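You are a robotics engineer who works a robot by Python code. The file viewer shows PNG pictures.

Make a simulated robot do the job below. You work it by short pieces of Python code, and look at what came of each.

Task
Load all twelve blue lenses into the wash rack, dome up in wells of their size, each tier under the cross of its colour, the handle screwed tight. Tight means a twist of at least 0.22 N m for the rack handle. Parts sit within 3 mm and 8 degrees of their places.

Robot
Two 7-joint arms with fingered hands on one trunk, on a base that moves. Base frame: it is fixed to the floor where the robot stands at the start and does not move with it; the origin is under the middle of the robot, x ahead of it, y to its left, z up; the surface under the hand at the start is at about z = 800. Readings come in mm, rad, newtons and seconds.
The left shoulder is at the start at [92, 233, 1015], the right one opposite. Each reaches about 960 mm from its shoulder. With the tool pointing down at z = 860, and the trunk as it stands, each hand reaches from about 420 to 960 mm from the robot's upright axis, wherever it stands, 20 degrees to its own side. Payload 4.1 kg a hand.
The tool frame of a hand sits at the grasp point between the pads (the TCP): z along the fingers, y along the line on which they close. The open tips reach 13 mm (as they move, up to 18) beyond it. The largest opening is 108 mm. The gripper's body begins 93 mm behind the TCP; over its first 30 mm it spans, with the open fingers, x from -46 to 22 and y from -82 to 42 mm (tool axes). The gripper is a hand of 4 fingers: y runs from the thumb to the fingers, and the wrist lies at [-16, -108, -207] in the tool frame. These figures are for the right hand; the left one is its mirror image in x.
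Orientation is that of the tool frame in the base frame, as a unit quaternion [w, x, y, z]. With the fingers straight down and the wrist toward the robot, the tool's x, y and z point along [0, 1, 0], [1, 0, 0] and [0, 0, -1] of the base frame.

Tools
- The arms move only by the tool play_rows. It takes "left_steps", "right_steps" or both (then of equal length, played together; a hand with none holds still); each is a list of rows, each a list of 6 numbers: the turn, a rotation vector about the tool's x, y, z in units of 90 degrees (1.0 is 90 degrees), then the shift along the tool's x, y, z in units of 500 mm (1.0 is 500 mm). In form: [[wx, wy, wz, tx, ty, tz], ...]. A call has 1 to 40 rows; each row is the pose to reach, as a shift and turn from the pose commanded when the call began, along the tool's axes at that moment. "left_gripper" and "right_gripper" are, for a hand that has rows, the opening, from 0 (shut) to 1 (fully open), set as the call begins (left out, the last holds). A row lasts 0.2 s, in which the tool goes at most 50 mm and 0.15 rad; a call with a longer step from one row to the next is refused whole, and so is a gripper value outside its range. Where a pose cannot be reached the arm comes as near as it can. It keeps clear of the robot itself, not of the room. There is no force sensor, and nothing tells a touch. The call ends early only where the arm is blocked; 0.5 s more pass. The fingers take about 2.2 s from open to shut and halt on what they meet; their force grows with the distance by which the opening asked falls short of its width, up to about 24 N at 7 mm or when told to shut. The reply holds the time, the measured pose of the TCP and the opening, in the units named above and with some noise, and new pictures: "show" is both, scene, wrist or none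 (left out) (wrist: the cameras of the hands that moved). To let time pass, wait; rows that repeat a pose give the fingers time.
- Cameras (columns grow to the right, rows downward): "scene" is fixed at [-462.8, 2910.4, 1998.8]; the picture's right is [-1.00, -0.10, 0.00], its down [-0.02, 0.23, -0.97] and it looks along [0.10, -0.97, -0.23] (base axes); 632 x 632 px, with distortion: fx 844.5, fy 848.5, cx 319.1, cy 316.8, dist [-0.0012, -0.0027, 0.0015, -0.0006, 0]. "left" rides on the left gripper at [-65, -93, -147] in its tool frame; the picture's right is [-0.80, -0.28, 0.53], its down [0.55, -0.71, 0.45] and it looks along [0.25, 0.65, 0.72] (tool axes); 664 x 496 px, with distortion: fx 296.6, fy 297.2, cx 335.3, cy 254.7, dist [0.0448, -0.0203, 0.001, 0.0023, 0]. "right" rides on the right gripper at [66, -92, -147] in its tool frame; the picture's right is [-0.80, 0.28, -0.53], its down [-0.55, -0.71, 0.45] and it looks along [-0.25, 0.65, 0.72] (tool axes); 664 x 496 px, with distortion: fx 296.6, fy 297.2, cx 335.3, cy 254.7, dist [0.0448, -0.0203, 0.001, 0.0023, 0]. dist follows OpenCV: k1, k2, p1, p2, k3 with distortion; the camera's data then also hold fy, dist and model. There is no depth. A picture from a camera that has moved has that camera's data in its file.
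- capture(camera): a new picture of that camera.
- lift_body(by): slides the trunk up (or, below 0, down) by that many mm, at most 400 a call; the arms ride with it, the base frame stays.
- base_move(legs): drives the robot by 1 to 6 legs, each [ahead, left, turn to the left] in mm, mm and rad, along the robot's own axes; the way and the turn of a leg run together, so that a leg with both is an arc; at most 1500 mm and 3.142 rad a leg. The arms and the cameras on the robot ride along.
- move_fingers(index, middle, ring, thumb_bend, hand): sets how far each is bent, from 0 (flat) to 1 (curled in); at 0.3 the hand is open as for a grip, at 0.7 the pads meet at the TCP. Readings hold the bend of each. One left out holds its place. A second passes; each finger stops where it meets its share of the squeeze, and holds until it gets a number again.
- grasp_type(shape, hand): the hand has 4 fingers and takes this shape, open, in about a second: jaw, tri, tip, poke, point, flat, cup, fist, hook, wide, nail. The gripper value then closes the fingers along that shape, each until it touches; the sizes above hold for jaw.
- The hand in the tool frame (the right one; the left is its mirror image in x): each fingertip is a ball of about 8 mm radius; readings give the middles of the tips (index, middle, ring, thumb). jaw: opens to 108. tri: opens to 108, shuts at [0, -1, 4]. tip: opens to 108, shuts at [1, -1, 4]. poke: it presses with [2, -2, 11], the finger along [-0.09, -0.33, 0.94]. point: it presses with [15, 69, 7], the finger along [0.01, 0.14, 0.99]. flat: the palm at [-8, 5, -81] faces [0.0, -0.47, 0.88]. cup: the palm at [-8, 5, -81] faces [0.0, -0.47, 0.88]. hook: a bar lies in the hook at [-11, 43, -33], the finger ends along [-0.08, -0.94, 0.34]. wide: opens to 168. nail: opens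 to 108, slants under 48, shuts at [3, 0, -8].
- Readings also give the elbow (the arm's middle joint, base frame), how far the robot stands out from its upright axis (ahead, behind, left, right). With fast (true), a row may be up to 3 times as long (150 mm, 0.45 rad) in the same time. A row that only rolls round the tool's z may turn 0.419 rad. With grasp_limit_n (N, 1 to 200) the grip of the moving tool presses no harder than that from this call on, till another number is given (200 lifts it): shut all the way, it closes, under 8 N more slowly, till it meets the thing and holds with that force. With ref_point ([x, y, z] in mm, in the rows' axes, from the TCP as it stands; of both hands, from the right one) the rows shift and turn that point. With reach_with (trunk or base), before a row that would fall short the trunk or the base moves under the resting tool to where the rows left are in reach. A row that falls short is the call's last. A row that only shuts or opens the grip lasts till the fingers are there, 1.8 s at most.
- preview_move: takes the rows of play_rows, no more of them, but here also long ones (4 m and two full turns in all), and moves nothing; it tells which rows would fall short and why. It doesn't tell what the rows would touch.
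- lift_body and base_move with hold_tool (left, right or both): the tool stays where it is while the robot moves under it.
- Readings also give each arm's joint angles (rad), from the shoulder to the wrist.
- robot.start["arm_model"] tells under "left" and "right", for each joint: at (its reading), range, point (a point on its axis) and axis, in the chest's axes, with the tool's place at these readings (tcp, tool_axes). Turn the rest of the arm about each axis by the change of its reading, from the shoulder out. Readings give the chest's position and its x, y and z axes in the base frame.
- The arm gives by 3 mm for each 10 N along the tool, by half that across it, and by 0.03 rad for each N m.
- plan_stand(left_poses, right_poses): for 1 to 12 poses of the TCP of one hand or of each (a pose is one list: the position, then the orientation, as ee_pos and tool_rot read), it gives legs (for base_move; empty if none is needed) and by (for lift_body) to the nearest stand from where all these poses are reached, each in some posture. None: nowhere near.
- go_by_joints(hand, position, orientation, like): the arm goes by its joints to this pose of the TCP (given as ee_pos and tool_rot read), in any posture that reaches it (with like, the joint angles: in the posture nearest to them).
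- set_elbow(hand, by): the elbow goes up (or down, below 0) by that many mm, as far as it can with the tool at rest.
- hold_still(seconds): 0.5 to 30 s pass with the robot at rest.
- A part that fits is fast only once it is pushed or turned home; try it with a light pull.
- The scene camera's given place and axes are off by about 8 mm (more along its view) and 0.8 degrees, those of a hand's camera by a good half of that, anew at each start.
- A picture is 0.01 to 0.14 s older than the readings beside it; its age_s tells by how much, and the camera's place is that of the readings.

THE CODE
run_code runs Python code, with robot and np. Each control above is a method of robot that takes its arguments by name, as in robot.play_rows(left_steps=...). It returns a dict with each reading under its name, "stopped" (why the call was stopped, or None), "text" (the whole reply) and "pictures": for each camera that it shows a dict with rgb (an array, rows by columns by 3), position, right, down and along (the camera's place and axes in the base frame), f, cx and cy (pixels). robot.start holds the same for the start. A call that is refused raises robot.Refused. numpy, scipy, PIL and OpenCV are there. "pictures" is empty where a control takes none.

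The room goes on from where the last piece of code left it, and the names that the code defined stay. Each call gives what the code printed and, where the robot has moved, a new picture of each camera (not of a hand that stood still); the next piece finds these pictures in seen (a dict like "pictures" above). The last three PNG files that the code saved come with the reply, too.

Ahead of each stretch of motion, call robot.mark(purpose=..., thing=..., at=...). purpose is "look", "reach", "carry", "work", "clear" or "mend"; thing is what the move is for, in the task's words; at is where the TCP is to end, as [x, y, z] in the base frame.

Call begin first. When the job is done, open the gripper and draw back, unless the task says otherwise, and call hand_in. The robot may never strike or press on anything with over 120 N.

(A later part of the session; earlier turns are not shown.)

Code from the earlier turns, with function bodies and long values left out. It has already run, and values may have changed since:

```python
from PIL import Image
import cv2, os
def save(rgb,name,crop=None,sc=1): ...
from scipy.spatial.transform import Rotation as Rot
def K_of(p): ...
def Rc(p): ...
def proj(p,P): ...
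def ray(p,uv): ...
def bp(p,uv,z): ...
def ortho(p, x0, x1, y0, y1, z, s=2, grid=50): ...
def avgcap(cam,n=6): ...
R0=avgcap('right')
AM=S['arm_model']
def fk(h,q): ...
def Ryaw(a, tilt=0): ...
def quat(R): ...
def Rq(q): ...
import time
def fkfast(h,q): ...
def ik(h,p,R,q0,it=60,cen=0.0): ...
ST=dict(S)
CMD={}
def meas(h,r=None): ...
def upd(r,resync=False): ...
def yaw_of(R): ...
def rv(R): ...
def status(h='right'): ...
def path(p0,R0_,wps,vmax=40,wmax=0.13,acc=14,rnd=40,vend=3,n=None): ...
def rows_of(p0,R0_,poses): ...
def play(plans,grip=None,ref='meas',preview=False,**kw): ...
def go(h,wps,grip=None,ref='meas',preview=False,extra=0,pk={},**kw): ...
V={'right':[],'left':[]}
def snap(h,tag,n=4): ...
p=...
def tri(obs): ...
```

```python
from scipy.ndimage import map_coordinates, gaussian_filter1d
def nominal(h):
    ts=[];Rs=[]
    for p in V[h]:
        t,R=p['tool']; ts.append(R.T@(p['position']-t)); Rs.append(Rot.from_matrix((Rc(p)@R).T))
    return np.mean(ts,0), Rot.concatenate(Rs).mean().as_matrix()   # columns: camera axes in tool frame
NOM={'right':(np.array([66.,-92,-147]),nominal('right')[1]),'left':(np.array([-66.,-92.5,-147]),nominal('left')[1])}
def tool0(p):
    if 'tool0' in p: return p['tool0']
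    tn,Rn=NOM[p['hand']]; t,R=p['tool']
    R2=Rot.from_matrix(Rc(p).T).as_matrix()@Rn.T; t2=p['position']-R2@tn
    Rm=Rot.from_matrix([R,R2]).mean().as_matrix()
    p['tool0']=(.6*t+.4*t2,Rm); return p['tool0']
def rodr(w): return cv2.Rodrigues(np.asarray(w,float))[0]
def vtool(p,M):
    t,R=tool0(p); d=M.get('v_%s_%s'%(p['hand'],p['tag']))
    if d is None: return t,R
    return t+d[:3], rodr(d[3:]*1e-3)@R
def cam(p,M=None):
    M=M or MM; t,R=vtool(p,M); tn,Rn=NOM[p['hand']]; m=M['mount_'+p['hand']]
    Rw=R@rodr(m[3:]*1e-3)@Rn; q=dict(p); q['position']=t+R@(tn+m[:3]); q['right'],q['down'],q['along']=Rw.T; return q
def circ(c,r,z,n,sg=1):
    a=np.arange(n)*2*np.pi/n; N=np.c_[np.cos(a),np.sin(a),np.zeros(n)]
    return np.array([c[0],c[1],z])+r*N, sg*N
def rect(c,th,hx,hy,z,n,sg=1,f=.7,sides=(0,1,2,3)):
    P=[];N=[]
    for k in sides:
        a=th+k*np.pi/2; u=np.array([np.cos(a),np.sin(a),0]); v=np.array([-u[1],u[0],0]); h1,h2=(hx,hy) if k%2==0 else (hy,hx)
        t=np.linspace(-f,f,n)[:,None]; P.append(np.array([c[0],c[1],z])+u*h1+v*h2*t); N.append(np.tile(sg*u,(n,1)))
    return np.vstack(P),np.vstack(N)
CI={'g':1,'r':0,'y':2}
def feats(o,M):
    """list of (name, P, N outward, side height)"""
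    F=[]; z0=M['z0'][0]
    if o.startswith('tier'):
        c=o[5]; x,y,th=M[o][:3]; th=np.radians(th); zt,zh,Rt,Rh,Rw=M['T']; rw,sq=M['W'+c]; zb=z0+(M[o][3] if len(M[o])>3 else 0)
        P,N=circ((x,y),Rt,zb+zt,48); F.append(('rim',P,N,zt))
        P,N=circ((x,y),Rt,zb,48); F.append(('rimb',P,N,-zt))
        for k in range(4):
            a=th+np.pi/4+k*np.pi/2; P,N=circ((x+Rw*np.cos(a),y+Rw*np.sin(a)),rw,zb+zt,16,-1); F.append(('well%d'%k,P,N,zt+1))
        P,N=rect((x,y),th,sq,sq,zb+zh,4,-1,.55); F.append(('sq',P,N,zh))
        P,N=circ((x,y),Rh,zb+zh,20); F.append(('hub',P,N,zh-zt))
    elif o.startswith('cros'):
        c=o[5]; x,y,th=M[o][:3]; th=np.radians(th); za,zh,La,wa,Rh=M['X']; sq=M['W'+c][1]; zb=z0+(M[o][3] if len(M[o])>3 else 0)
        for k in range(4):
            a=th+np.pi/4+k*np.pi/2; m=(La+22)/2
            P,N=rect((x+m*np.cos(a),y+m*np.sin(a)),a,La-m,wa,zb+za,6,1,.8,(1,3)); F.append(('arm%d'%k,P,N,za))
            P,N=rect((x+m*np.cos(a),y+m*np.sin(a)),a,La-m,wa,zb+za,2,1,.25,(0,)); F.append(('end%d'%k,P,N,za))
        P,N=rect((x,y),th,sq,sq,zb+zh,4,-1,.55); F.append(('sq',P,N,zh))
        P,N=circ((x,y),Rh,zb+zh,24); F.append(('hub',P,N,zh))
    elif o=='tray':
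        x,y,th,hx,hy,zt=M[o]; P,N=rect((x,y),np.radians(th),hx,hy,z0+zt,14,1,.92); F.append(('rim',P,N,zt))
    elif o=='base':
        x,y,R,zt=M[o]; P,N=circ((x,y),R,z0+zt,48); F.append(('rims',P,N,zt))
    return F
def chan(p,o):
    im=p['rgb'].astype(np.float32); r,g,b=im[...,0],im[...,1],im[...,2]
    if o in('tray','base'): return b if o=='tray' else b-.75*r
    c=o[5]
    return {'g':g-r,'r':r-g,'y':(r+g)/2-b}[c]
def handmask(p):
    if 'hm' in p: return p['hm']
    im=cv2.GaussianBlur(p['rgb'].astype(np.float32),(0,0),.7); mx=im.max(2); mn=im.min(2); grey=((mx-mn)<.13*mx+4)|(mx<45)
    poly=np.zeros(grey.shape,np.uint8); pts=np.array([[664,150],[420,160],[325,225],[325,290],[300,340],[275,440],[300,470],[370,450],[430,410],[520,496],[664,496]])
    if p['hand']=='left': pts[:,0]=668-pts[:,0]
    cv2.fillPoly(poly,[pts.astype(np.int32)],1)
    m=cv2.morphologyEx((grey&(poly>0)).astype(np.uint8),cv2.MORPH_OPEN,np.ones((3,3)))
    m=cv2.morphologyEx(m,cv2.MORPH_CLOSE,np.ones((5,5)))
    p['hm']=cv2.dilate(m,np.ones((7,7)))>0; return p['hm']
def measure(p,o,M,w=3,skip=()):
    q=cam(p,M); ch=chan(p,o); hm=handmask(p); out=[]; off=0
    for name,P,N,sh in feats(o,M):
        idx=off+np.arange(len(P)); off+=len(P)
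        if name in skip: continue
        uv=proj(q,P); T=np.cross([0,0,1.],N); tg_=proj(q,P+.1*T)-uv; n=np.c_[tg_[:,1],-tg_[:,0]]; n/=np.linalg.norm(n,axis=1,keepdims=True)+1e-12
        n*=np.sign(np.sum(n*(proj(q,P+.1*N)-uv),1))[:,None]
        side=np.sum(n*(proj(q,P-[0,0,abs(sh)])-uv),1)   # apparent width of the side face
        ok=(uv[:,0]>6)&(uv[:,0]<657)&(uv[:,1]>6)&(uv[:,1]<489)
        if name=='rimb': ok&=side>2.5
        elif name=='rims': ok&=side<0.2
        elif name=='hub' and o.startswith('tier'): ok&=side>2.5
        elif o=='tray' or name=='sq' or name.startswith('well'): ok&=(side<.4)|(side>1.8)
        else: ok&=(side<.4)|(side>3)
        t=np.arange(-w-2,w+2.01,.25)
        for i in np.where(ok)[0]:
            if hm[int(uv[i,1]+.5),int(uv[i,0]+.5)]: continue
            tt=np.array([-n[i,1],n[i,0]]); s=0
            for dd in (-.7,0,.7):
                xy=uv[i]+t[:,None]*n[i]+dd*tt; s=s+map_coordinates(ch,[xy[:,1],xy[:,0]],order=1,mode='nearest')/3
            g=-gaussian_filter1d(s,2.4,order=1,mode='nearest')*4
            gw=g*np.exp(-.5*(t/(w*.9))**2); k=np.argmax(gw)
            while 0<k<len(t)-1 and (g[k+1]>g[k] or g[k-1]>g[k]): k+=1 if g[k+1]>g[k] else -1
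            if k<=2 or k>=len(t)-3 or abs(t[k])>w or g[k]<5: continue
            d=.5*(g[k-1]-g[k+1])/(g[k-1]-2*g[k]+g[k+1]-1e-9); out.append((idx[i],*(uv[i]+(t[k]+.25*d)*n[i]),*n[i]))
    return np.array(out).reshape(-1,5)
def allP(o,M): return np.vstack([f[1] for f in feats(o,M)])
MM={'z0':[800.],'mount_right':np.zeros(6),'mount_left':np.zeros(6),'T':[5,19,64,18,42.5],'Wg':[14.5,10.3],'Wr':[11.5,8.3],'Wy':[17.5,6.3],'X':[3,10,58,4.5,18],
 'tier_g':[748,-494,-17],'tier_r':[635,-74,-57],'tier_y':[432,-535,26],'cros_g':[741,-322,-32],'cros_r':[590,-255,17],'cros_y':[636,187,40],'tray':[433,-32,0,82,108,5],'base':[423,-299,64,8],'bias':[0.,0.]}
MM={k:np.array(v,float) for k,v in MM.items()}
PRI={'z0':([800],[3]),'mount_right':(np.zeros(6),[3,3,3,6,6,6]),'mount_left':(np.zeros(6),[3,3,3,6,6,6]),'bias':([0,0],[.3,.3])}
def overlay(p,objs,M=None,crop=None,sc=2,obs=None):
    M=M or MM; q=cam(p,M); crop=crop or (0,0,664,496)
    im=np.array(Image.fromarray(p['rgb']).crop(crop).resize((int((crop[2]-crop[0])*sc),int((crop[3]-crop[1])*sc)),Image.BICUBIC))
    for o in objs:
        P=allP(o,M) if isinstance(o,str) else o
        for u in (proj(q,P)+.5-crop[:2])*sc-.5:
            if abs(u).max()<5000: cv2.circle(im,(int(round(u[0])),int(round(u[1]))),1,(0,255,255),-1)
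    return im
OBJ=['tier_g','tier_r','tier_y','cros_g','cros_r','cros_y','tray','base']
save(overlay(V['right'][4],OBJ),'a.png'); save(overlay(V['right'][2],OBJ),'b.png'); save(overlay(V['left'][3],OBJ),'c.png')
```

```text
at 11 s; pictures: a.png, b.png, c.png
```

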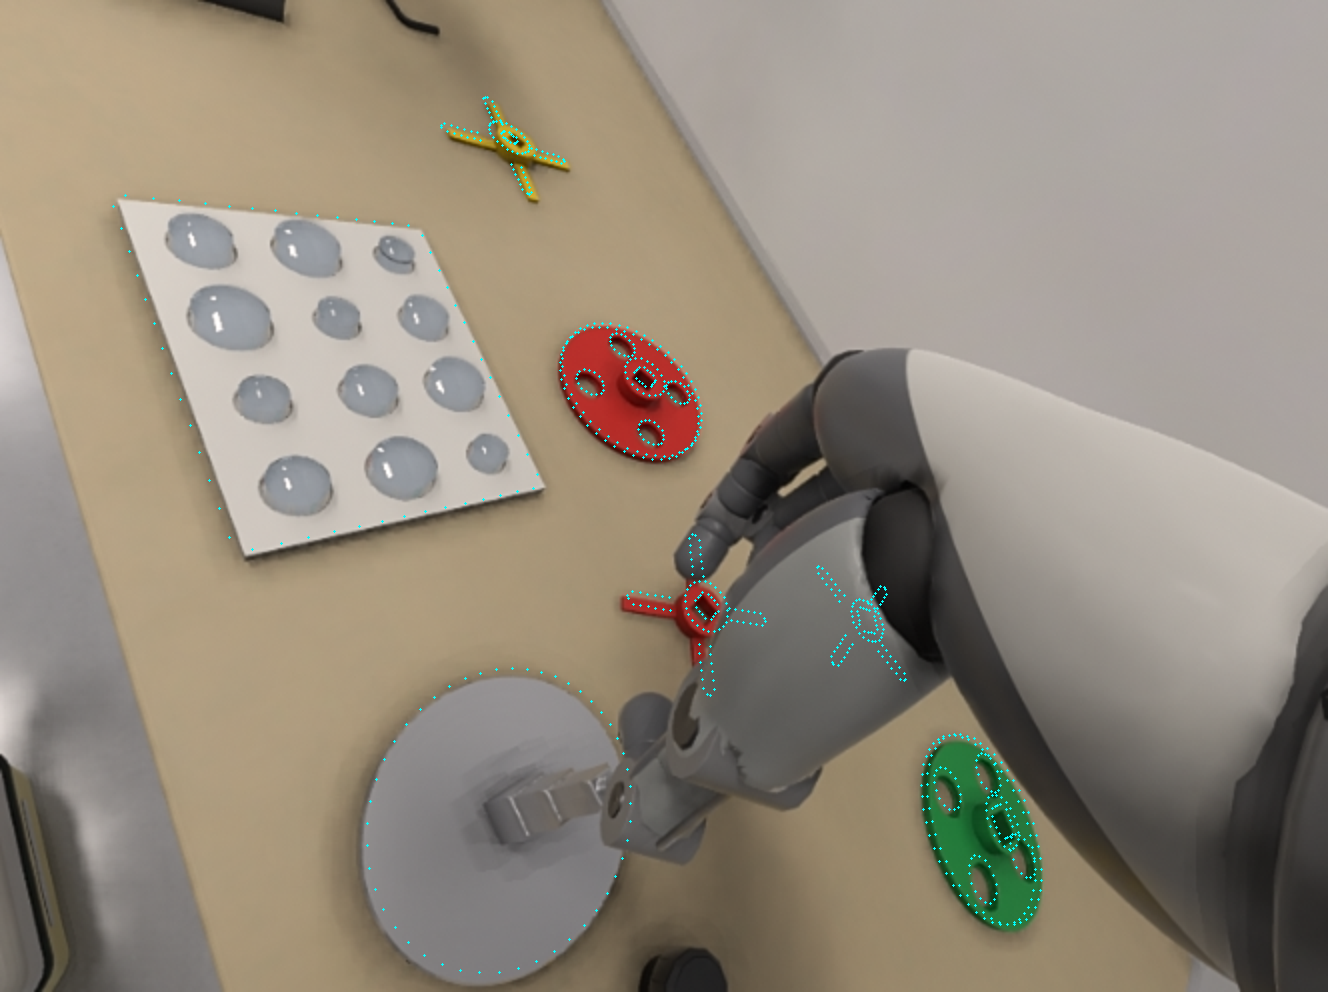

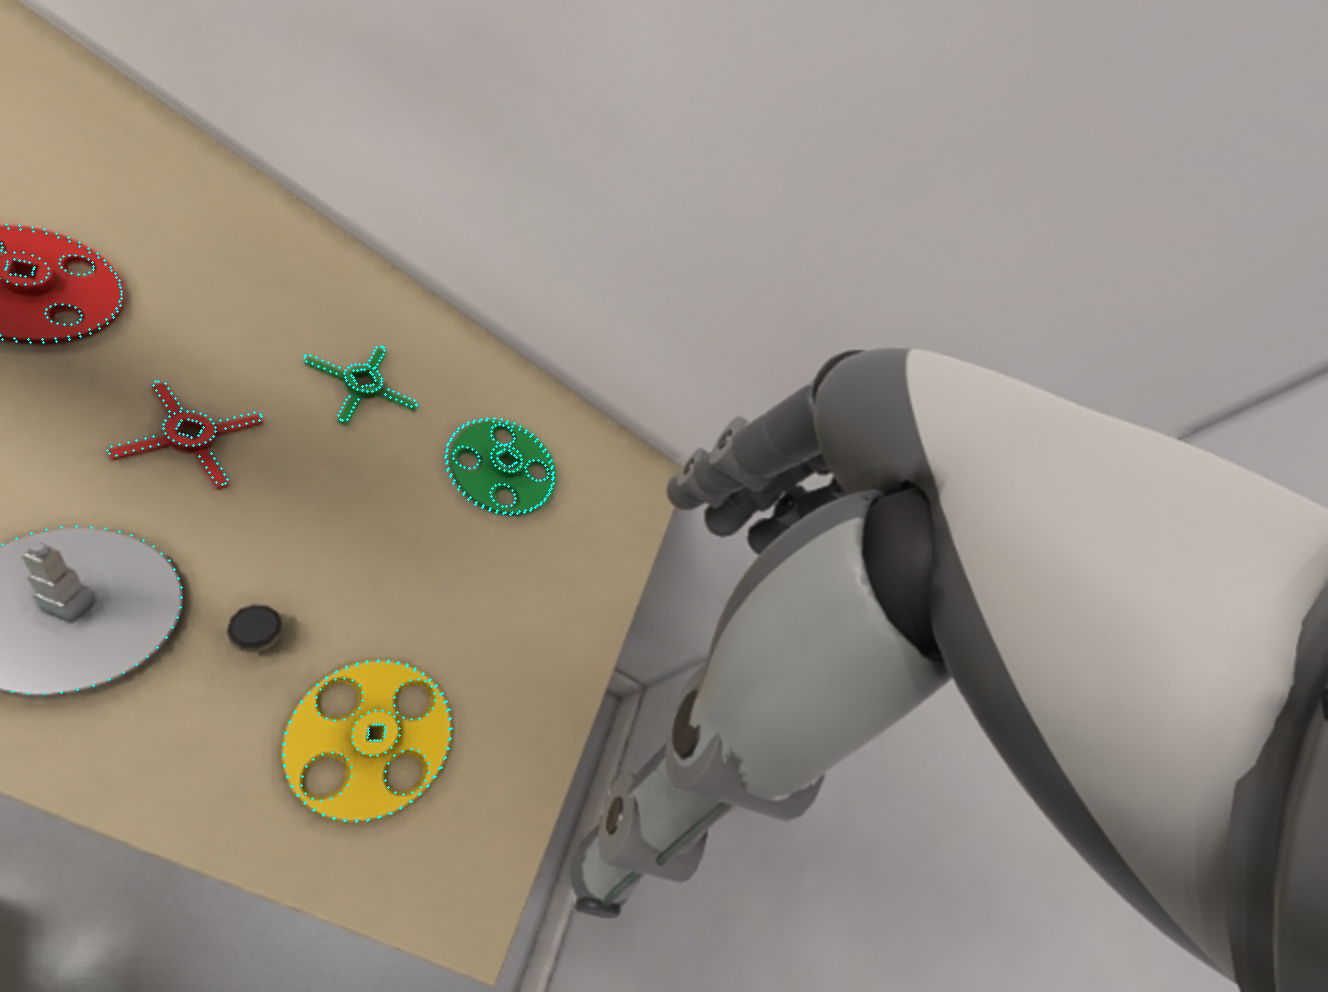

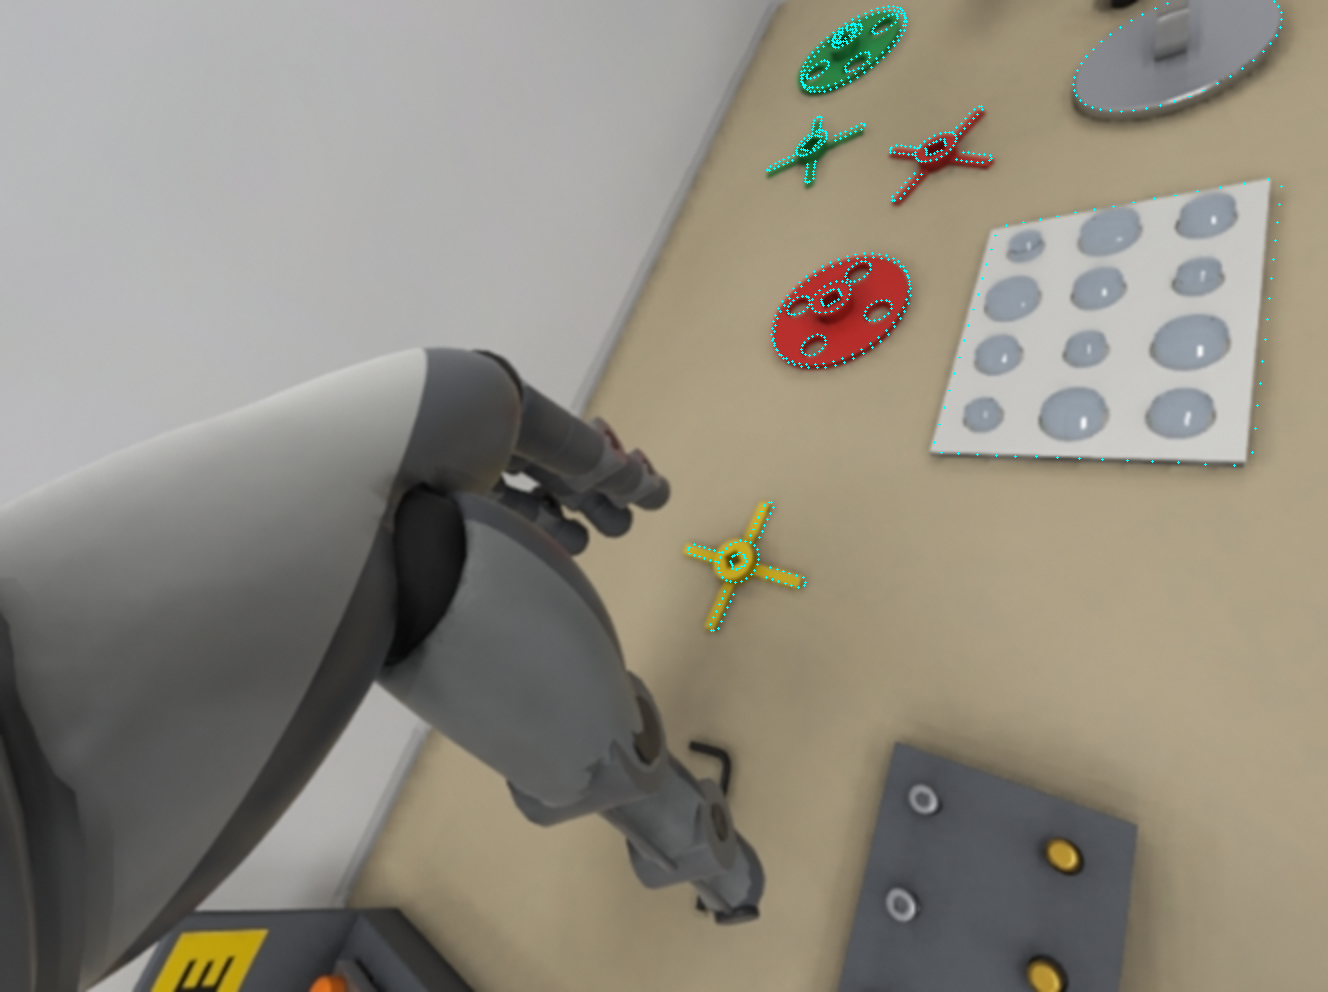

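```python
def deps(o):
    if o.startswith('tier'): return [o,'z0','T','W'+o[5]]
    if o.startswith('cros'): return [o,'z0','X','W'+o[5]]
    return [o,'z0']
def vkey(p): return 'v_%s_%s'%(p['hand'],p['tag'])
EXTRA=[]   # (keys, fn(M)->residuals in sigmas)
def solve(items,free,M=None,ws=(5,3,2,1.5),sig=.45,verbose=True,extra=(),inner=2,pri=None):
    """items: list of (view, obj[, skip])"""
    M=M or MM; views={vkey(it[0]):it[0] for it in items}
    for k in views: M.setdefault(k,np.zeros(6))
    free=list(free); 
    if 'views' in free: free.remove('views'); free+=list(views)
    ofs={};n=0
    for k in free: ofs[k]=n; n+=len(M[k])
    pri={**PRI,**(pri or {})}
    for w in ws:
        obs=[(it[0],it[1],measure(it[0],it[1],M,w,it[2] if len(it)>2 else ())) for it in items]; obs=[o for o in obs if len(o[2])>=3]
        blocks=[]
        for p,o,d in obs:
            def fn(M,p=p,o=o,d=d):
                uv=proj(cam(p,M),allP(o,M)[d[:,0].astype(int)])
                return (np.sum((uv-d[:,1:3])*d[:,3:5],1)+M['bias'][int(p['hand']=='left')])/sig
            blocks.append((deps(o)+[vkey(p),'mount_'+p['hand'],'bias'],fn,True))
        blocks+=[(k,f,False) for k,f in extra]
        for it in range(inner):
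            H=np.eye(n)*1e-3; g=np.zeros(n); allr=[]
            for keys,fn,rob in blocks:
                r=fn(M); cols=[];J=[]
                for k in dict.fromkeys(keys):
                    if k not in ofs: continue
                    for j in range(len(M[k])):
                        M[k][j]+=.01; J.append((fn(M)-r)/.01); M[k][j]-=.01; cols.append(ofs[k]+j)
                if rob: allr.append(r*sig)
                if not cols: continue
                J=np.array(J).T; c=max(w/2.5,.5)/sig; wt=1/(1+(r/c)**2) if rob else np.ones(len(r))
                H[np.ix_(cols,cols)]+=J.T@(J*wt[:,None]); g[cols]+=J.T@(wt*r)
            for k in free:
                if k.startswith('v_'): mu,sd=np.zeros(6),np.array([.4,.4,.4,.8,.8,.8])
                elif k in pri: mu,sd=map(np.array,pri[k])
                else: continue
                i=np.arange(len(mu))+ofs[k]; H[i,i]+=1/sd**2; g[i]+=(M[k]-mu)/sd**2
            C=np.linalg.inv(H); dx=-C@g
            for k in free: M[k]=M[k]+dx[ofs[k]:ofs[k]+len(M[k])]
    allr=np.concatenate(allr) if allr else np.zeros(1)
    if verbose:
        print('n',len(allr),'med|r| %.2f'%np.median(abs(allr)),'rms %.2f'%allr.std())
        for k in free:
            if verbose==2 or not k.startswith('v_'): print('  ',k,np.round(M[k],2),'+-',np.round(np.sqrt(np.diag(C)[ofs[k]:ofs[k]+len(M[k])]),2))
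    return obs
ITEMS=[(p,o) for p in V['right']+V['left'][:4] for o in OBJ]
t0=time.time()
solve(ITEMS,OBJ+['mount_right','mount_left','z0'],ws=(6,4),verbose=0)
obs=solve(ITEMS,OBJ+['mount_right','mount_left','z0','T','X','Wg','Wr','Wy','bias','views'],ws=(3,2,1.5,1.5),verbose=2); print(time.time()-t0)
save(overlay(V['right'][4],OBJ,crop=(40,20,400,496),sc=3),'a.png'); save(overlay(V['right'][3],OBJ,crop=(0,40,380,496),sc=3),'b.png')
```

```text
n 3078 med|r| 0.12 rms 0.27
   tier_g [ 751.34 -497.84  -14.91] +- [0.74 0.7  0.15]
   tier_r [634.79 -76.3  -56.74] +- [0.53 0.57 0.1 ]
   tier_y [ 433.34 -537.17   25.73] +- [0.69 0.69 0.14]
   cros_g [ 740.32 -324.06  -31.34] +- [0.64 0.63 0.1 ]
   cros_r [ 588.21 -257.51   16.93] +- [0.57 0.59 0.09]
   cros_y [641.09 183.22  40.34] +- [0.57 0.59 0.13]
   tray [436.19 -36.22   0.61  81.27 107.23   5.39] +- [0.55 0.6  0.07 0.12 0.14 0.34]
   base [ 421.89 -303.01   63.03   10.34] +- [0.58 0.62 0.09 0.43]
   mount_right [-2.5  -0.26 -0.33 -2.86 -2.15 -7.2 ] +- [0.66 0.68 1.75 0.78 0.56 1.02]
   mount_left [ 0.53  1.4   0.52 -3.11 -3.54  4.59] +- [0.68 0.64 1.75 0.89 0.7  1.06]
   z0 [800.06] +- [1.75]
   T [ 4.88 18.56 63.51 17.11 42.4 ] +- [0.3  0.31 0.08 0.11 0.06]
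   X [ 2.36 11.45 57.26  4.37 17.03] +- [0.33 0.32 0.11 0.07 0.08]
   Wg [13.73 10.38] +- [0.11 0.09]
   Wr [11.15  8.48] +- [0.07 0.07]
   Wy [16.53  6.41] +- [0.09 0.09]
   bias [0.19 0.35] +- [0.04 0.04]
   v_right_start [-0.15 -0.07 -0.27 -0.15  0.14 -0.38] +- [0.27 0.26 0.23 0.54 0.61 0.42]
   v_right_lift [ 0.16  0.05  0.31  0.38 -0.3   0.05] +- [0.29 0.29 0.26 0.55 0.61 0.43]
   v_right_base [-0.06 -0.08  0.43  0.51 -0.59  0.52] +- [0.31 0.3  0.31 0.55 0.6  0.45]
   v_right_way1 [-0.32  0.51 -0.41 -0.16 -0.07  0.37] +- [0.24 0.23 0.24 0.54 0.6  0.43]
   v_right_way2 [ 0.51 -0.27 -0.05 -0.91  0.2  -0.42] +- [0.35 0.35 0.27 0.54 0.63 0.46]
   v_left_start [-0.31  0.29 -0.01  0.03  0.17 -0.85] +- [0.29 0.28 0.27 0.62 0.72 0.51]
   v_left_lift [ 0.13  0.26 -0.54  0.78  0.   -0.27] +- [0.3  0.3  0.28 0.62 0.68 0.5 ]
   v_left_base [-0.06 -0.45  0.42 -0.12 -0.24  0.68] +- [0.3  0.3  0.28 0.59 0.67 0.49]
   v_left_park [ 0.11 -0.26  0.13 -0.51  0.57  0.35] +- [0.39 0.38 0.31 0.65 0.73 0.5 ]
22.77153754234314
at 11 s; pictures: a.png, b.png
```

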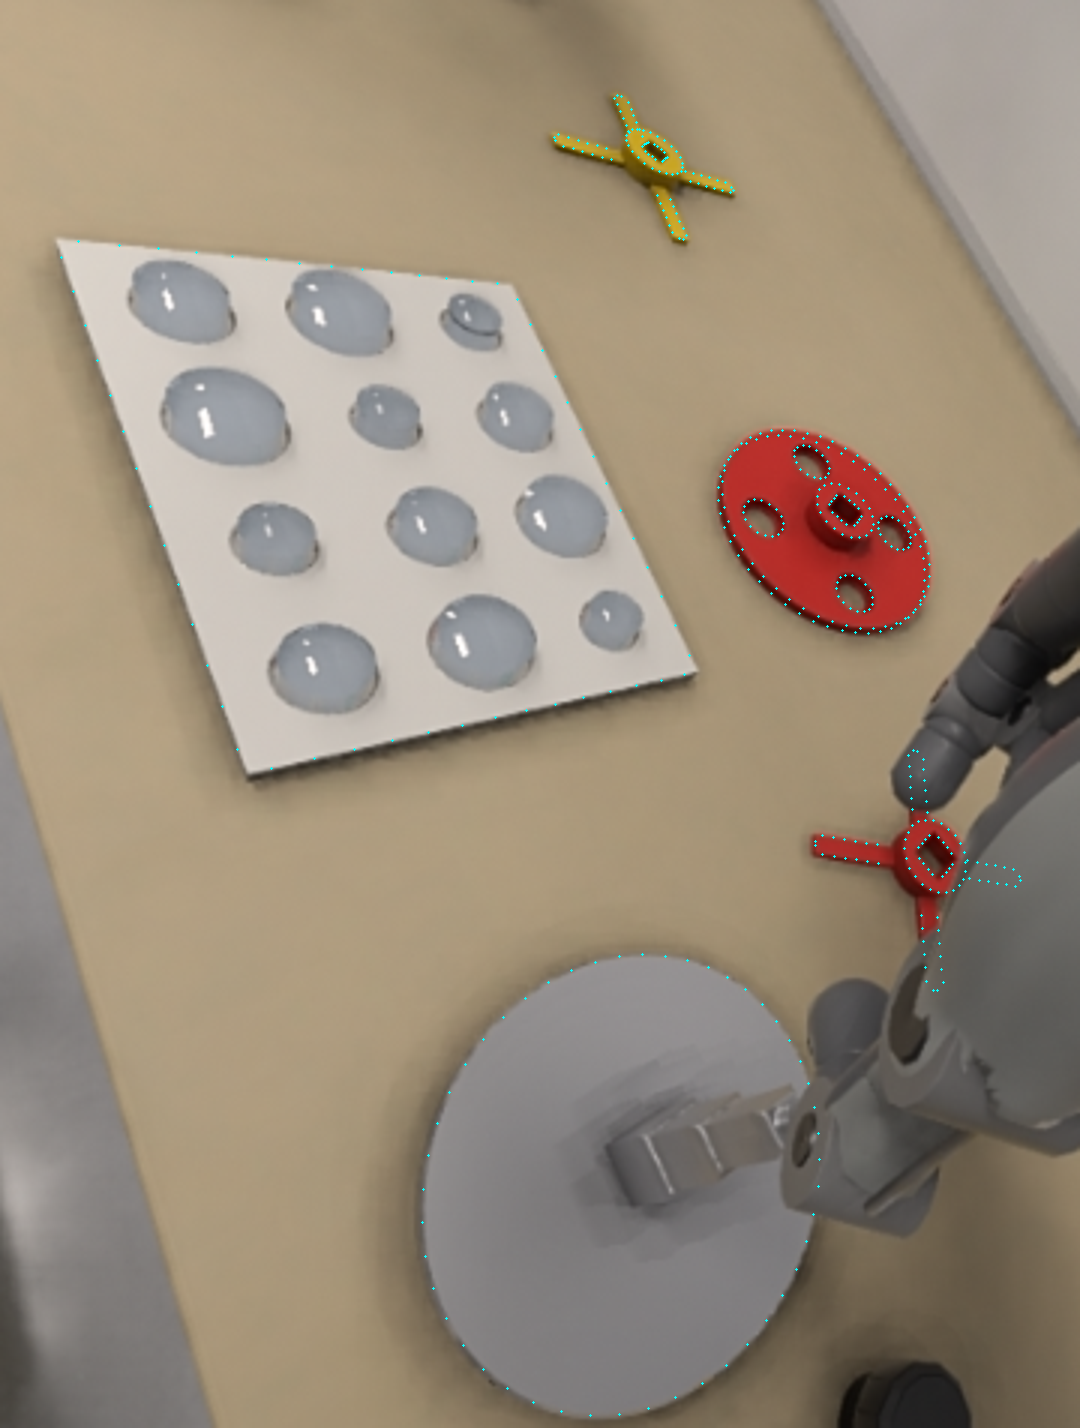

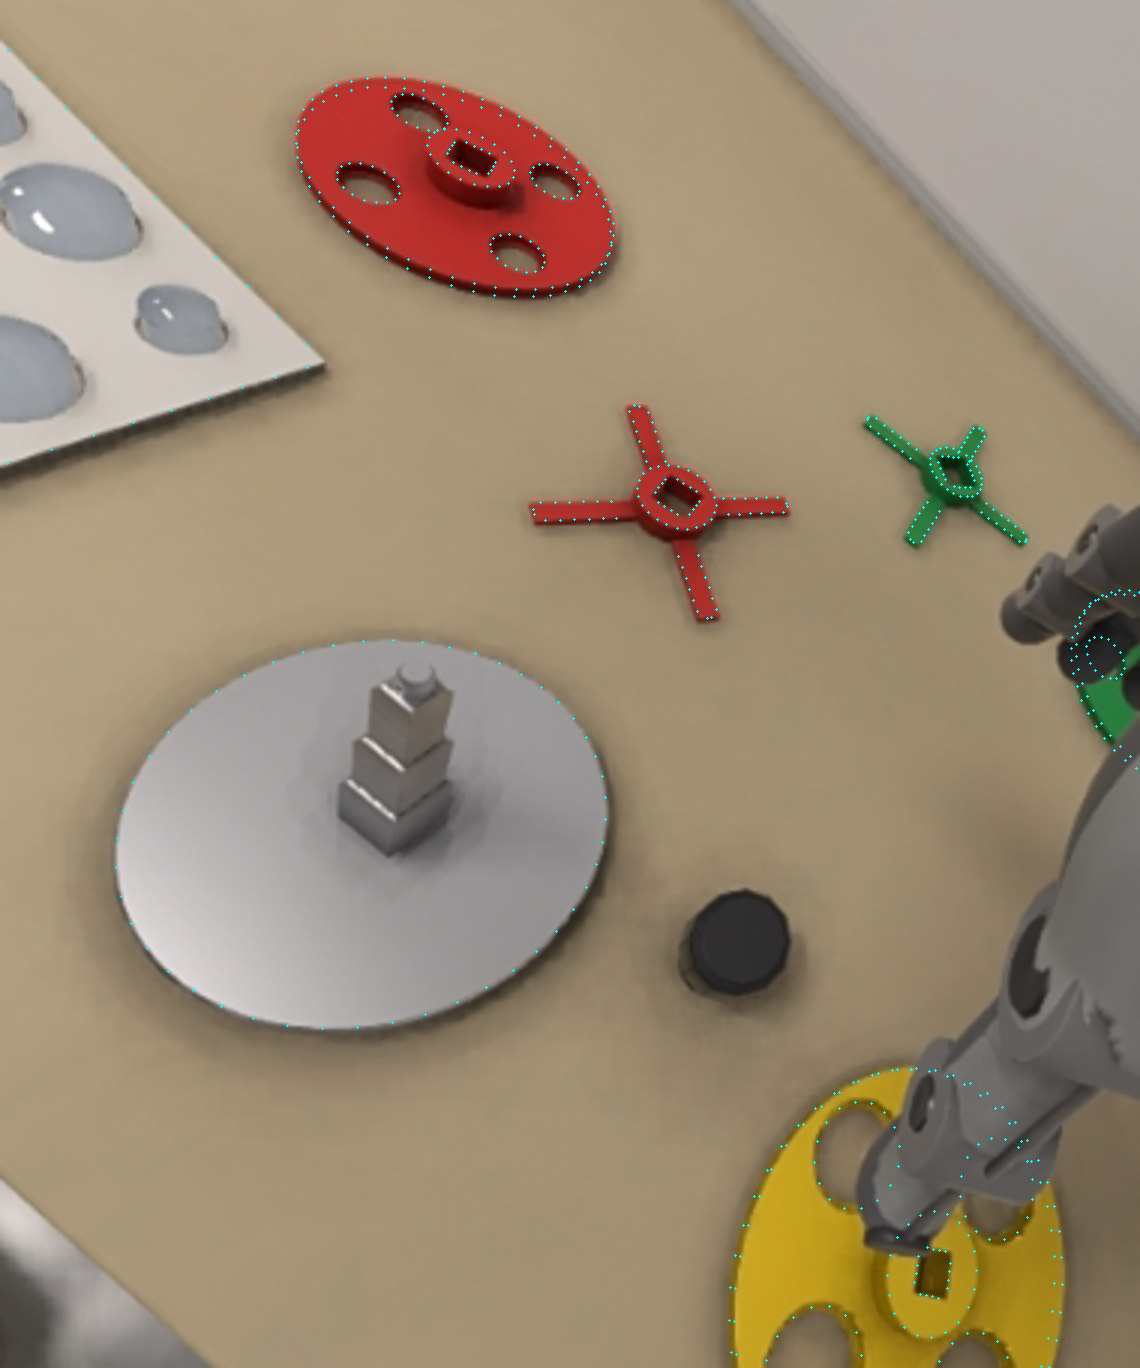

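```python
def chest(): return np.array(ST['chest position']), np.array(ST['chest axes']).T
def selfmotion(h,q,n=40,step=.08):
    out=[]; p,R,_,_=fkfast(h,q); RG=AM[h]['RG']; cp,cR=chest()
    for sg in (1,-1):
        qq=np.array(q,float); prev=None
        for i in range(n):
            t,Rt,pts,axs=fkfast(h,qq); J=np.r_[np.cross(axs,t-pts).T/300,axs.T]; nv=np.linalg.svd(J)[2][-1]
            nv=nv*(sg*np.sign(nv[2]) if prev is None else np.sign(nv@prev)); prev=nv
            qq=qq+step*nv
            for _ in range(2):
                t,Rt,pts,axs=fkfast(h,qq); J=np.r_[np.cross(axs,t-pts).T/300,axs.T]
                qq=qq+np.linalg.pinv(J)@np.r_[(p-t)/300,rv(R@Rt.T)]
            mg=np.min(np.minimum(qq-RG[:,0],RG[:,1]-qq))
            if mg<-.05: break
            out.append((sg*(i+1),qq.copy(),cp+cR@pts[3],mg))
    return sorted(out,key=lambda a:a[0])
for o in selfmotion('right',ST['right_joint angles'],70)[::5]: print(o[0],np.round(o[1],2),np.round(o[2]),round(o[3],2))
# lens model: silhouette of a cylinder with a dome
ims=[ortho(cam(V['right'][4]),350,520,-150,75,805.4,4,0)]
save(ims[0],'a.png')
save(V['right'][4]['rgb'],'b.png',(110,165,270,270),9)
```

```text
-4 [-0.98  2.6   0.94  2.35  0.98 -0.51  1.31] [ 200. -606. 1345.] -0.04
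at 11 s; pictures: a.png, b.png
```

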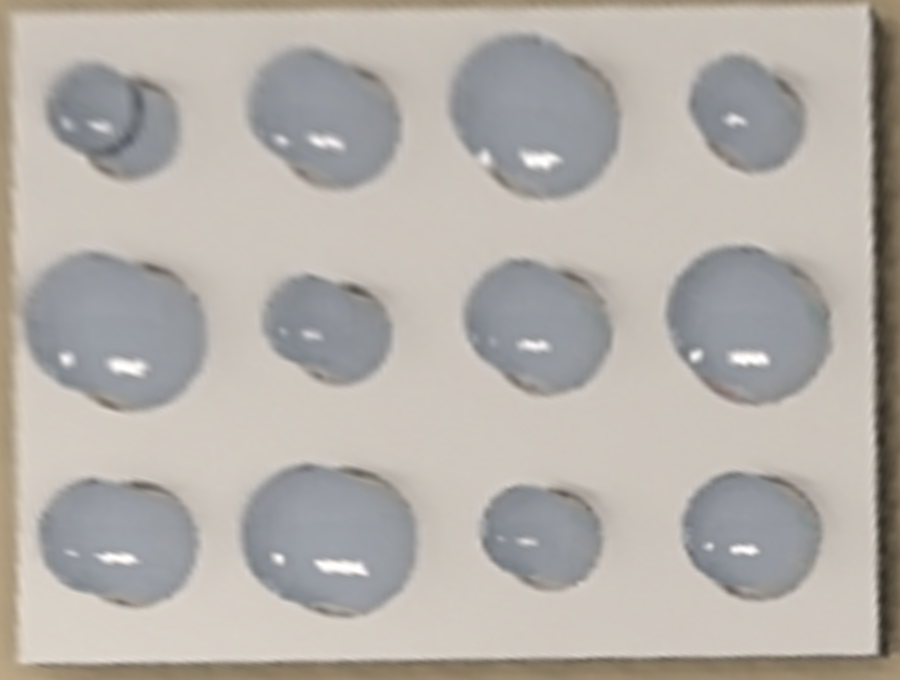

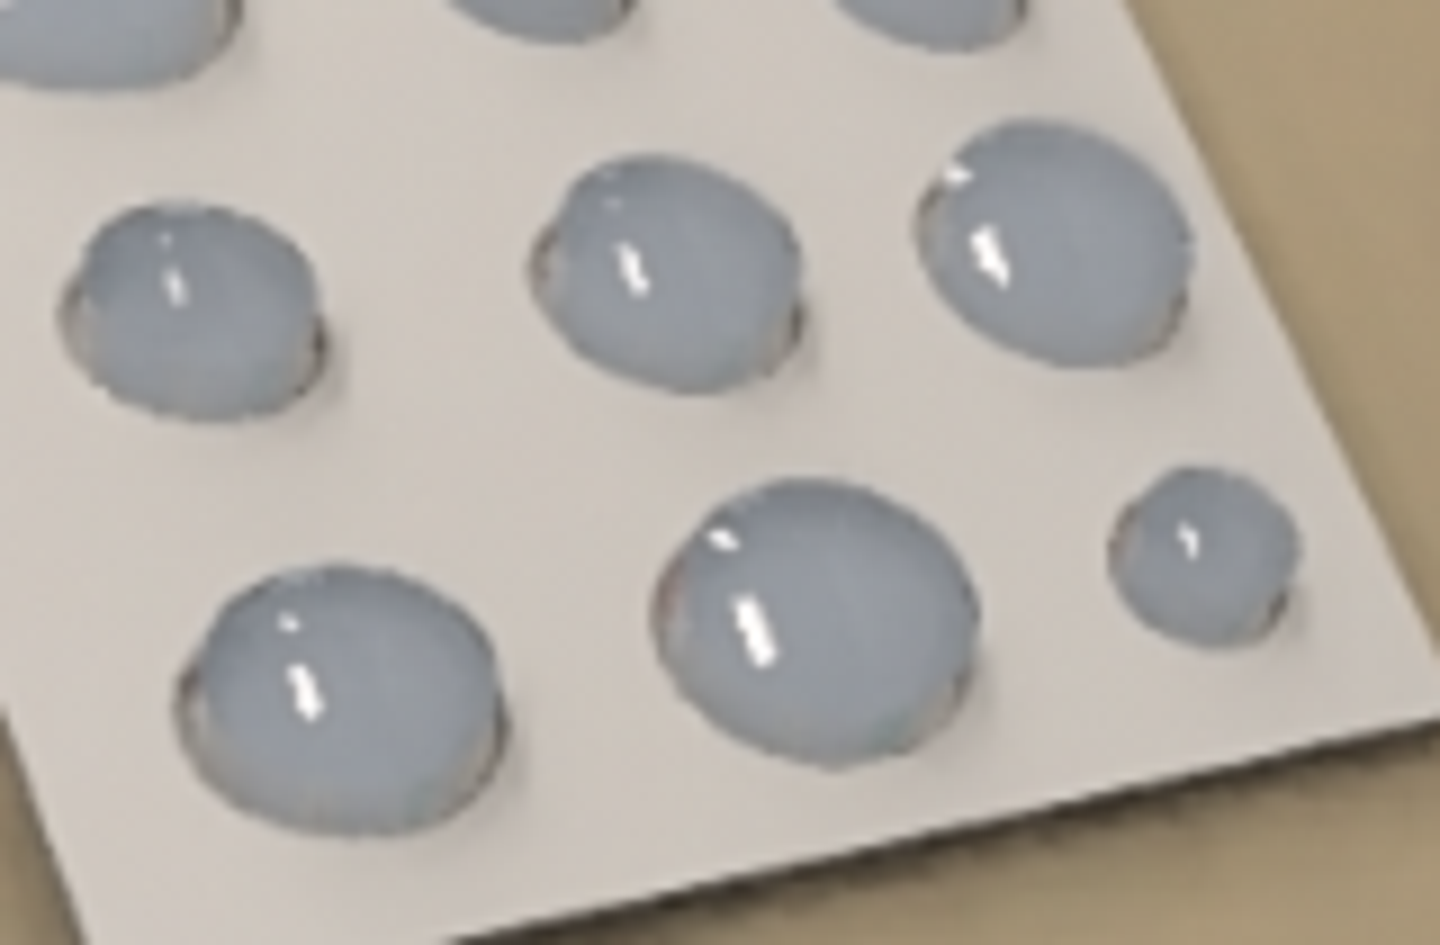

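```python
cp,cR=chest(); qc=np.array(ST['right_joint angles'])
tgt=np.array([440,-70,975.]); Rt_=Ryaw(45)
q1,e,mg,pts=ik('right',cR.T@(tgt-cp),cR.T@Rt_,[1.0,0.7,-1.3,2.0,0.5,-1.3,1.3],100); print(q1,e,mg)
sm=selfmotion('right',q1,60)
for o in sm[::4]:
    tr=np.array([cp+cR@fkfast('right',qc+(o[1]-qc)*s)[0] for s in np.linspace(0,1,21)])
    dev=np.linalg.norm(np.cross(tr-tr[0],(tr[-1]-tr[0])/np.linalg.norm(tr[-1]-tr[0])),axis=1).max()
    print(o[0],np.round(o[1],2),np.round(o[2]),round(o[3],2),'minz',round(tr[:,2].min()),'dev',round(dev),'mid',np.round(tr[10]),np.round(tr[5]))
```

```text
[ 1.51615525  0.67781016 -1.30540679  2.19300665  1.01659659 -1.1961516   1.15265856] 7.812872710838233e-05 0.3202633487780364
-42 [ 2.43  0.47 -2.47  1.95 -0.33 -0.06  3.02] [ 261. -347. 1436.] -0.01 minz 975 dev 208 mid [ 562. -432. 1123.] [ 509. -518. 1139.]
-38 [ 2.43  0.49 -2.47  1.99 -0.12 -0.1   2.79] [ 263. -352. 1435.] 0.1 minz 975 dev 195 mid [ 558. -431. 1110.] [ 504. -518. 1130.]
-34 [ 2.41  0.5  -2.45  2.04  0.09 -0.14  2.56] [ 267. -359. 1432.] 0.12 minz 975 dev 183 mid [ 552. -431. 1098.] [ 500. -516. 1122.]
-30 [ 2.39  0.53 -2.41  2.08  0.3  -0.2   2.33] [ 272. -369. 1427.] 0.16 minz 975 dev 172 mid [ 545. -433. 1089.] [ 495. -515. 1115.]
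-26 [ 2.35  0.56 -2.34  2.12  0.5  -0.26  2.11] [ 280. -384. 1419.] 0.22 minz 975 dev 162 mid [ 538. -439. 1081.] [ 491. -513. 1109.]
-22 [ 2.29  0.6  -2.25  2.15  0.69 -0.35  1.9 ] [ 291. -403. 1405.] 0.32 minz 975 dev 153 mid [ 530. -450. 1074.] [ 487. -512. 1104.]
-18 [ 2.19  0.65 -2.12  2.17  0.84 -0.47  1.71] [ 307. -427. 1382.] 0.34 minz 975 dev 147 mid [ 523. -467. 1068.] [ 484. -511. 1100.]
-14 [ 2.07  0.7  -1.96  2.19  0.94 -0.62  1.54] [ 325. -454. 1348.] 0.33 minz 975 dev 143 mid [ 516. -489. 1062.] [ 481. -512. 1096.]
-10 [ 1.92  0.73 -1.78  2.19  1.   -0.78  1.41] [ 342. -477. 1304.] 0.32 minz 975 dev 139 mid [ 509. -512. 1057.] [ 480. -515. 1094.]
-6 [ 1.76  0.73 -1.59  2.2   1.02 -0.94  1.3 ] [ 356. -493. 1253.] 0.32 minz 975 dev 136 mid [ 501. -535. 1050.] [ 478. -518. 1091.]
-2 [ 1.6   0.7  -1.4   2.2   1.02 -1.11  1.2 ] [ 366. -501. 1196.] 0.32 minz 975 dev 134 mid [ 493. -558. 1043.] [ 477. -524. 1090.]
3 [ 1.4   0.62 -1.17  2.19  0.99 -1.33  1.08] [ 370. -496. 1121.] 0.33 minz 975 dev 131 mid [ 483. -588. 1031.] [ 476. -536. 1089.]
7 [ 1.25  0.52 -1.    2.18  0.95 -1.5   0.97] [ 366. -478. 1059.] 0.34 minz 955 dev 130 mid [ 472. -614. 1020.] [ 474. -549. 1089.]
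11 [ 1.13  0.4  -0.85  2.16  0.87 -1.67  0.86] [ 355. -449. 1002.] 0.34 minz 931 dev 131 mid [ 461. -641. 1007.] [ 472. -565. 1090.]
15 [ 1.02  0.25 -0.73  2.15  0.77 -1.82  0.72] [ 337. -409.  952.] 0.18 minz 904 dev 133 mid [ 448. -671.  993.] [ 470. -584. 1093.]
19 [ 0.94  0.1  -0.61  2.12  0.64 -1.96  0.57] [ 313. -361.  915.] 0.05 minz 878 dev 138 mid [ 434. -702.  980.] [ 468. -604. 1098.]
23 [ 0.87 -0.06 -0.52  2.09  0.48 -2.06  0.4 ] [ 286. -312.  891.] -0.05 minz 853 dev 154 mid [ 419. -733.  969.] [ 466. -624. 1105.]
at 11 s; pictures: none, as the robot has not moved
```

```python
robot.mark(purpose='mend',thing='arm posture on the way to the first blue lens',at=[436,-66,975])
try:
    r=upd(robot.go_by_joints(hand='right',position=[436.,-66.,975.],orientation=[float(v) for v in quat(Ryaw(45))],like=[1.35,0.6,-1.1,2.19,0.98,-1.39,1.05]))
    CMD['right']=(np.array([436.,-66,975]),Ryaw(45)); status(); print(ST['right_elbow'],ST['chest position'])
    snap('right','way3')
except robot.Refused as e: print('refused',e)
```

```text
refused it found no way there; nothing moved
at 11 s; pictures: scene
```

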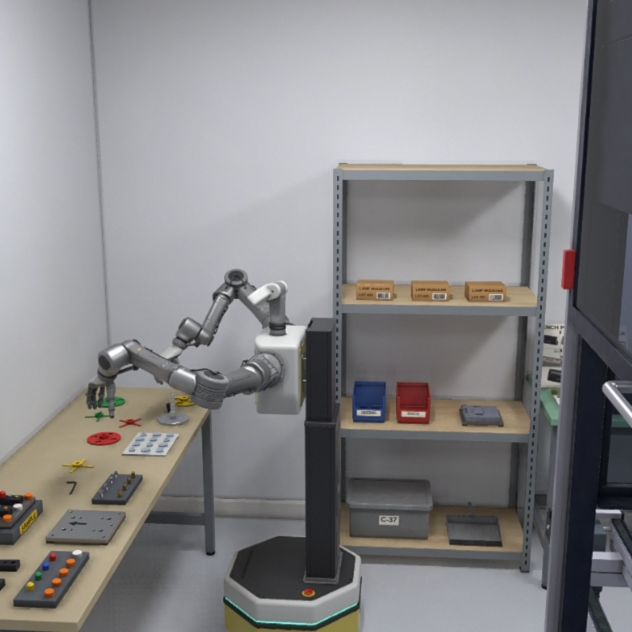

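```python
def segdev(tr):
    a,b=tr[0],tr[-1]; t=np.clip((tr-a)@(b-a)/((b-a)@(b-a)),0,1); return np.linalg.norm(tr-(a+t[:,None]*(b-a)),axis=1).max()
for tgt,yw in [((430,-300,980),45),((450,-350,980),45),((450,-400,980),45),((450,-400,980),75),((480,-450,980),45),((520,-300,980),45),((560,-250,980),45),((436,-66,975),100)]:
    tgt=np.array(tgt,float)
    q1,e,mg,pts=ik('right',cR.T@(tgt-cp),cR.T@Ryaw(yw),[0.6,1.2,-0.6,2.2,0.9,-1.2,0.8],100)
    sm=selfmotion('right',q1,40); print(tgt,yw)
    for o in sm[::8]:
        tr=np.array([cp+cR@fkfast('right',qc+(o[1]-qc)*s)[0] for s in np.linspace(0,1,21)])
        print('   ',o[0],np.round(o[1],2),np.round(o[2]),round(o[3],2),'minz',round(tr[:,2].min()),'dev',round(segdev(tr)))
```

```text
[ 430. -300.  980.] 45
    -37 [ 2.34  1.15 -2.61  2.36  0.55 -0.2   1.52] [ 202. -600. 1400.] -0.05 minz 975 dev 251
    -29 [ 2.19  1.26 -2.35  2.42  0.91 -0.38  1.16] [ 203. -634. 1363.] 0.09 minz 976 dev 250
    -21 [ 1.89  1.35 -1.94  2.44  1.1  -0.61  0.95] [ 208. -671. 1302.] 0.07 minz 976 dev 253
    -13 [ 1.54  1.36 -1.48  2.45  1.19 -0.83  0.83] [ 215. -693. 1235.] 0.06 minz 976 dev 256
    -5 [ 1.18  1.27 -1.02  2.45  1.23 -1.07  0.74] [ 225. -700. 1156.] 0.07 minz 976 dev 261
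    4 [ 0.87  1.02 -0.58  2.43  1.22 -1.44  0.62] [ 241. -672. 1038.] 0.08 minz 976 dev 290
    12 [ 0.73  0.67 -0.29  2.42  1.12 -1.83  0.48] [ 257. -591.  932.] 0.1 minz 961 dev 337
[ 450. -350.  980.] 45
    -35 [ 2.33  1.26 -2.58  2.34  1.01 -0.21  1.  ] [ 182. -631. 1385.] -0.02 minz 970 dev 210
    -27 [ 2.09  1.39 -2.2   2.37  1.23 -0.45  0.75] [ 180. -673. 1331.] 0.14 minz 976 dev 219
    -19 [ 1.73  1.45 -1.74  2.38  1.31 -0.66  0.65] [ 181. -702. 1271.] 0.13 minz 976 dev 222
    -11 [ 1.35  1.43 -1.27  2.38  1.34 -0.86  0.59] [ 186. -717. 1210.] 0.13 minz 976 dev 222
    -3 [ 1.01  1.31 -0.81  2.37  1.34 -1.1   0.53] [ 196. -720. 1131.] 0.14 minz 976 dev 230
    6 [ 0.75  1.01 -0.39  2.35  1.28 -1.49  0.44] [ 217. -681. 1011.] 0.16 minz 976 dev 266
    14 [ 0.67  0.64 -0.12  2.34  1.15 -1.9   0.31] [ 243. -590.  914.] 0.11 minz 965 dev 320
[ 450. -400.  980.] 45
    -35 [ 2.36  1.37 -2.58  2.33  1.41 -0.25  0.54] [ 153. -660. 1373.] -0.02 minz 967 dev 176
    -27 [ 2.03  1.52 -2.13  2.35  1.45 -0.5   0.46] [ 146. -702. 1311.] 0.16 minz 976 dev 189
    -19 [ 1.64  1.56 -1.65  2.36  1.46 -0.67  0.43] [ 145. -724. 1260.] 0.16 minz 976 dev 188
    -11 [ 1.25  1.54 -1.17  2.35  1.46 -0.83  0.41] [ 148. -736. 1209.] 0.16 minz 976 dev 183
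    -3 [ 0.9   1.42 -0.71  2.34  1.44 -1.06  0.38] [ 156. -740. 1139.] 0.18 minz 976 dev 187
    6 [ 0.65  1.1  -0.28  2.32  1.37 -1.45  0.32] [ 181. -708. 1019.] 0.19 minz 976 dev 222
    14 [ 0.61  0.73 -0.02  2.31  1.24 -1.86  0.22] [ 217. -623.  919.] 0.15 minz 973 dev 277
[ 450. -400.  980.] 75
    -38 [ 2.34  1.21 -2.48  1.99  2.9  -0.55 -1.2 ] [ 192. -612. 1397.] -0.04 minz 933 dev 200
    -30 [ 2.17  1.36 -2.22  2.07  2.51 -0.59 -0.86] [ 179. -660. 1351.] 0.35 minz 959 dev 207
    -22 [ 1.87  1.47 -1.83  2.12  2.24 -0.71 -0.62] [ 172. -697. 1295.] 0.39 minz 975 dev 213
    -14 [ 1.5   1.49 -1.37  2.14  2.08 -0.85 -0.49] [ 171. -718. 1240.] 0.37 minz 976 dev 212
    -6 [ 1.13  1.43 -0.91  2.14  1.96 -1.03 -0.39] [ 174. -729. 1177.] 0.37 minz 976 dev 211
    3 [ 0.8   1.21 -0.43  2.14  1.8  -1.33 -0.3 ] [ 189. -718. 1076.] 0.37 minz 976 dev 229
    11 [ 0.68  0.89 -0.1   2.14  1.64 -1.71 -0.25] [ 217. -662.  972.] 0.3 minz 975 dev 270
[ 480. -450.  980.] 45
    -38 [ 2.39  1.32 -2.61  2.16  2.12 -0.26 -0.15] [ 158. -646. 1387.] -0.04 minz 948 dev 149
    -30 [ 2.16  1.49 -2.29  2.19  1.79 -0.44  0.09] [ 143. -693. 1330.] 0.27 minz 971 dev 169
    -22 [ 1.79  1.58 -1.83  2.21  1.69 -0.61  0.15] [ 138. -721. 1277.] 0.31 minz 976 dev 176
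    -14 [ 1.39  1.58 -1.35  2.21  1.64 -0.76  0.17] [ 137. -736. 1231.] 0.31 minz 976 dev 171
    -6 [ 1.01  1.51 -0.87  2.2   1.59 -0.93  0.18] [ 140. -744. 1176.] 0.31 minz 976 dev 170
    3 [ 0.69  1.28 -0.39  2.18  1.49 -1.25  0.17] [ 156. -735. 1076.] 0.33 minz 976 dev 191
    11 [ 0.6   0.94 -0.07  2.17  1.35 -1.65  0.11] [ 190. -680.  969.] 0.34 minz 976 dev 241
    19 [ 0.64  0.57  0.16  2.16  1.14 -2.04 -0.01] [ 236. -578.  896.] -0.04 minz 972 dev 305
[ 520. -300.  980.] 45
    -36 [ 2.29  0.99 -2.61  2.09  0.79 -0.01  1.36] [ 243. -550. 1402.] -0.04 minz 958 dev 275
    -28 [ 2.24  1.04 -2.46  2.14  1.21 -0.15  0.95] [ 243. -568. 1389.] 0.11 minz 962 dev 273
    -20 [ 2.    1.18 -2.07  2.16  1.35 -0.44  0.72] [ 246. -622. 1328.] 0.36 minz 976 dev 288
    -12 [ 1.66  1.24 -1.61  2.16  1.36 -0.71  0.63] [ 252. -658. 1253.] 0.35 minz 976 dev 300
    -4 [ 1.31  1.18 -1.15  2.16  1.33 -0.98  0.56] [ 260. -671. 1170.] 0.36 minz 976 dev 313
    5 [ 0.99  0.97 -0.69  2.14  1.24 -1.34  0.45] [ 272. -649. 1057.] 0.38 minz 976 dev 347
    13 [ 0.84  0.66 -0.36  2.12  1.09 -1.71  0.31] [ 284. -578.  958.] 0.3 minz 960 dev 398
    21 [ 0.8   0.31 -0.1   2.09  0.84 -2.03  0.09] [ 291. -467.  897.] -0.03 minz 937 dev 464
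[ 560. -250.  980.] 45
    -40 [ 2.25  0.83 -2.58  1.91  0.62  0.07  1.65] [ 277. -497. 1396.] -0.02 minz 953 dev 331
    -32 [ 2.27  0.82 -2.55  1.97  1.08  0.01  1.21] [ 275. -490. 1402.] 0.02 minz 948 dev 320
    -24 [ 2.19  0.9  -2.35  2.    1.43 -0.18  0.83] [ 278. -520. 1382.] 0.22 minz 957 dev 321
    -16 [ 1.91  1.04 -1.93  2.01  1.41 -0.51  0.71] [ 289. -585. 1309.] 0.51 minz 976 dev 342
    -8 [ 1.58  1.06 -1.48  2.01  1.35 -0.81  0.62] [ 299. -618. 1225.] 0.51 minz 976 dev 362
    1 [ 1.24  0.95 -0.99  1.99  1.26 -1.16  0.52] [ 308. -618. 1116.] 0.52 minz 976 dev 389
    9 [ 1.01  0.71 -0.61  1.97  1.11 -1.5   0.39] [ 314. -573. 1014.] 0.51 minz 961 dev 429
    17 [ 0.89  0.4  -0.3   1.94  0.89 -1.82  0.19] [ 314. -483.  935.] 0.18 minz 936 dev 485
    25 [ 0.89  0.07 -0.04  1.89  0.57 -2.06 -0.09] [ 307. -373.  905.] -0.05 minz 909 dev 553
[436. -66. 975.] 100
    -28 [ 2.19  0.57 -1.98  1.77  2.89 -0.5  -1.01] [ 312. -395. 1380.] -0.03 minz 975 dev 320
    -20 [ 2.04  0.66 -1.79  1.86  2.45 -0.54 -0.65] [ 333. -440. 1339.] 0.41 minz 975 dev 327
    -12 [ 1.8   0.71 -1.52  1.91  2.06 -0.71 -0.37] [ 355. -482. 1266.] 0.6 minz 975 dev 338
    -4 [ 1.5   0.66 -1.16  1.93  1.78 -1.02 -0.22] [ 370. -498. 1163.] 0.59 minz 975 dev 362
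    5 [ 1.2   0.46 -0.77  1.92  1.54 -1.43 -0.19] [ 364. -464. 1038.] 0.58 minz 942 dev 401
    13 [ 1.02  0.18 -0.47  1.91  1.31 -1.81 -0.24] [ 336. -385.  950.] 0.19 minz 896 dev 448
at 11 s; pictures: none, as the robot has not moved
```

```python
tgt=[455.,-420.,975.]
robot.mark(purpose='mend',thing='arm posture on the way to the first blue lens',at=tgt)
try:
    r=upd(robot.go_by_joints(hand='right',position=tgt,orientation=[float(v) for v in quat(Ryaw(45))],like=[0.85,1.42,-0.65,2.3,1.5,-1.08,0.3]))
    CMD['right']=(np.array(tgt),Ryaw(45)); status(); print(ST['right_elbow'],ST['chest position'])
    snap('right','way3')
    print(go('right',[([440,-200,975],Ryaw(45)),([436,-62,880],Ryaw(45))],preview=True))
except robot.Refused as e: print('refused',e)
```

```text
right t 14.9 pos [ 455.7 -420.4  975.6] yaw 45.0 z-axis [-0.002 -0.004 -1.   ] meas-cmd [ 0.7 -0.4  0.6] [-0.004  0.002 -0.   ] grip 39.0 q [ 0.83  1.43 -0.63  2.32  1.47 -1.07  0.32]
[146.8, -747.2, 1128.5] [-83.7, -154.1, 1123.8]
every row is in reach
right fingertips at the last pose, as now bent (base frame): [[454.0, -42.0, 889.0], [439.0, -71.0, 931.0], [449.0, -86.0, 941.0], [416.0, -82.0, 890.0]]
at 15 s; pictures: scene, right
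```

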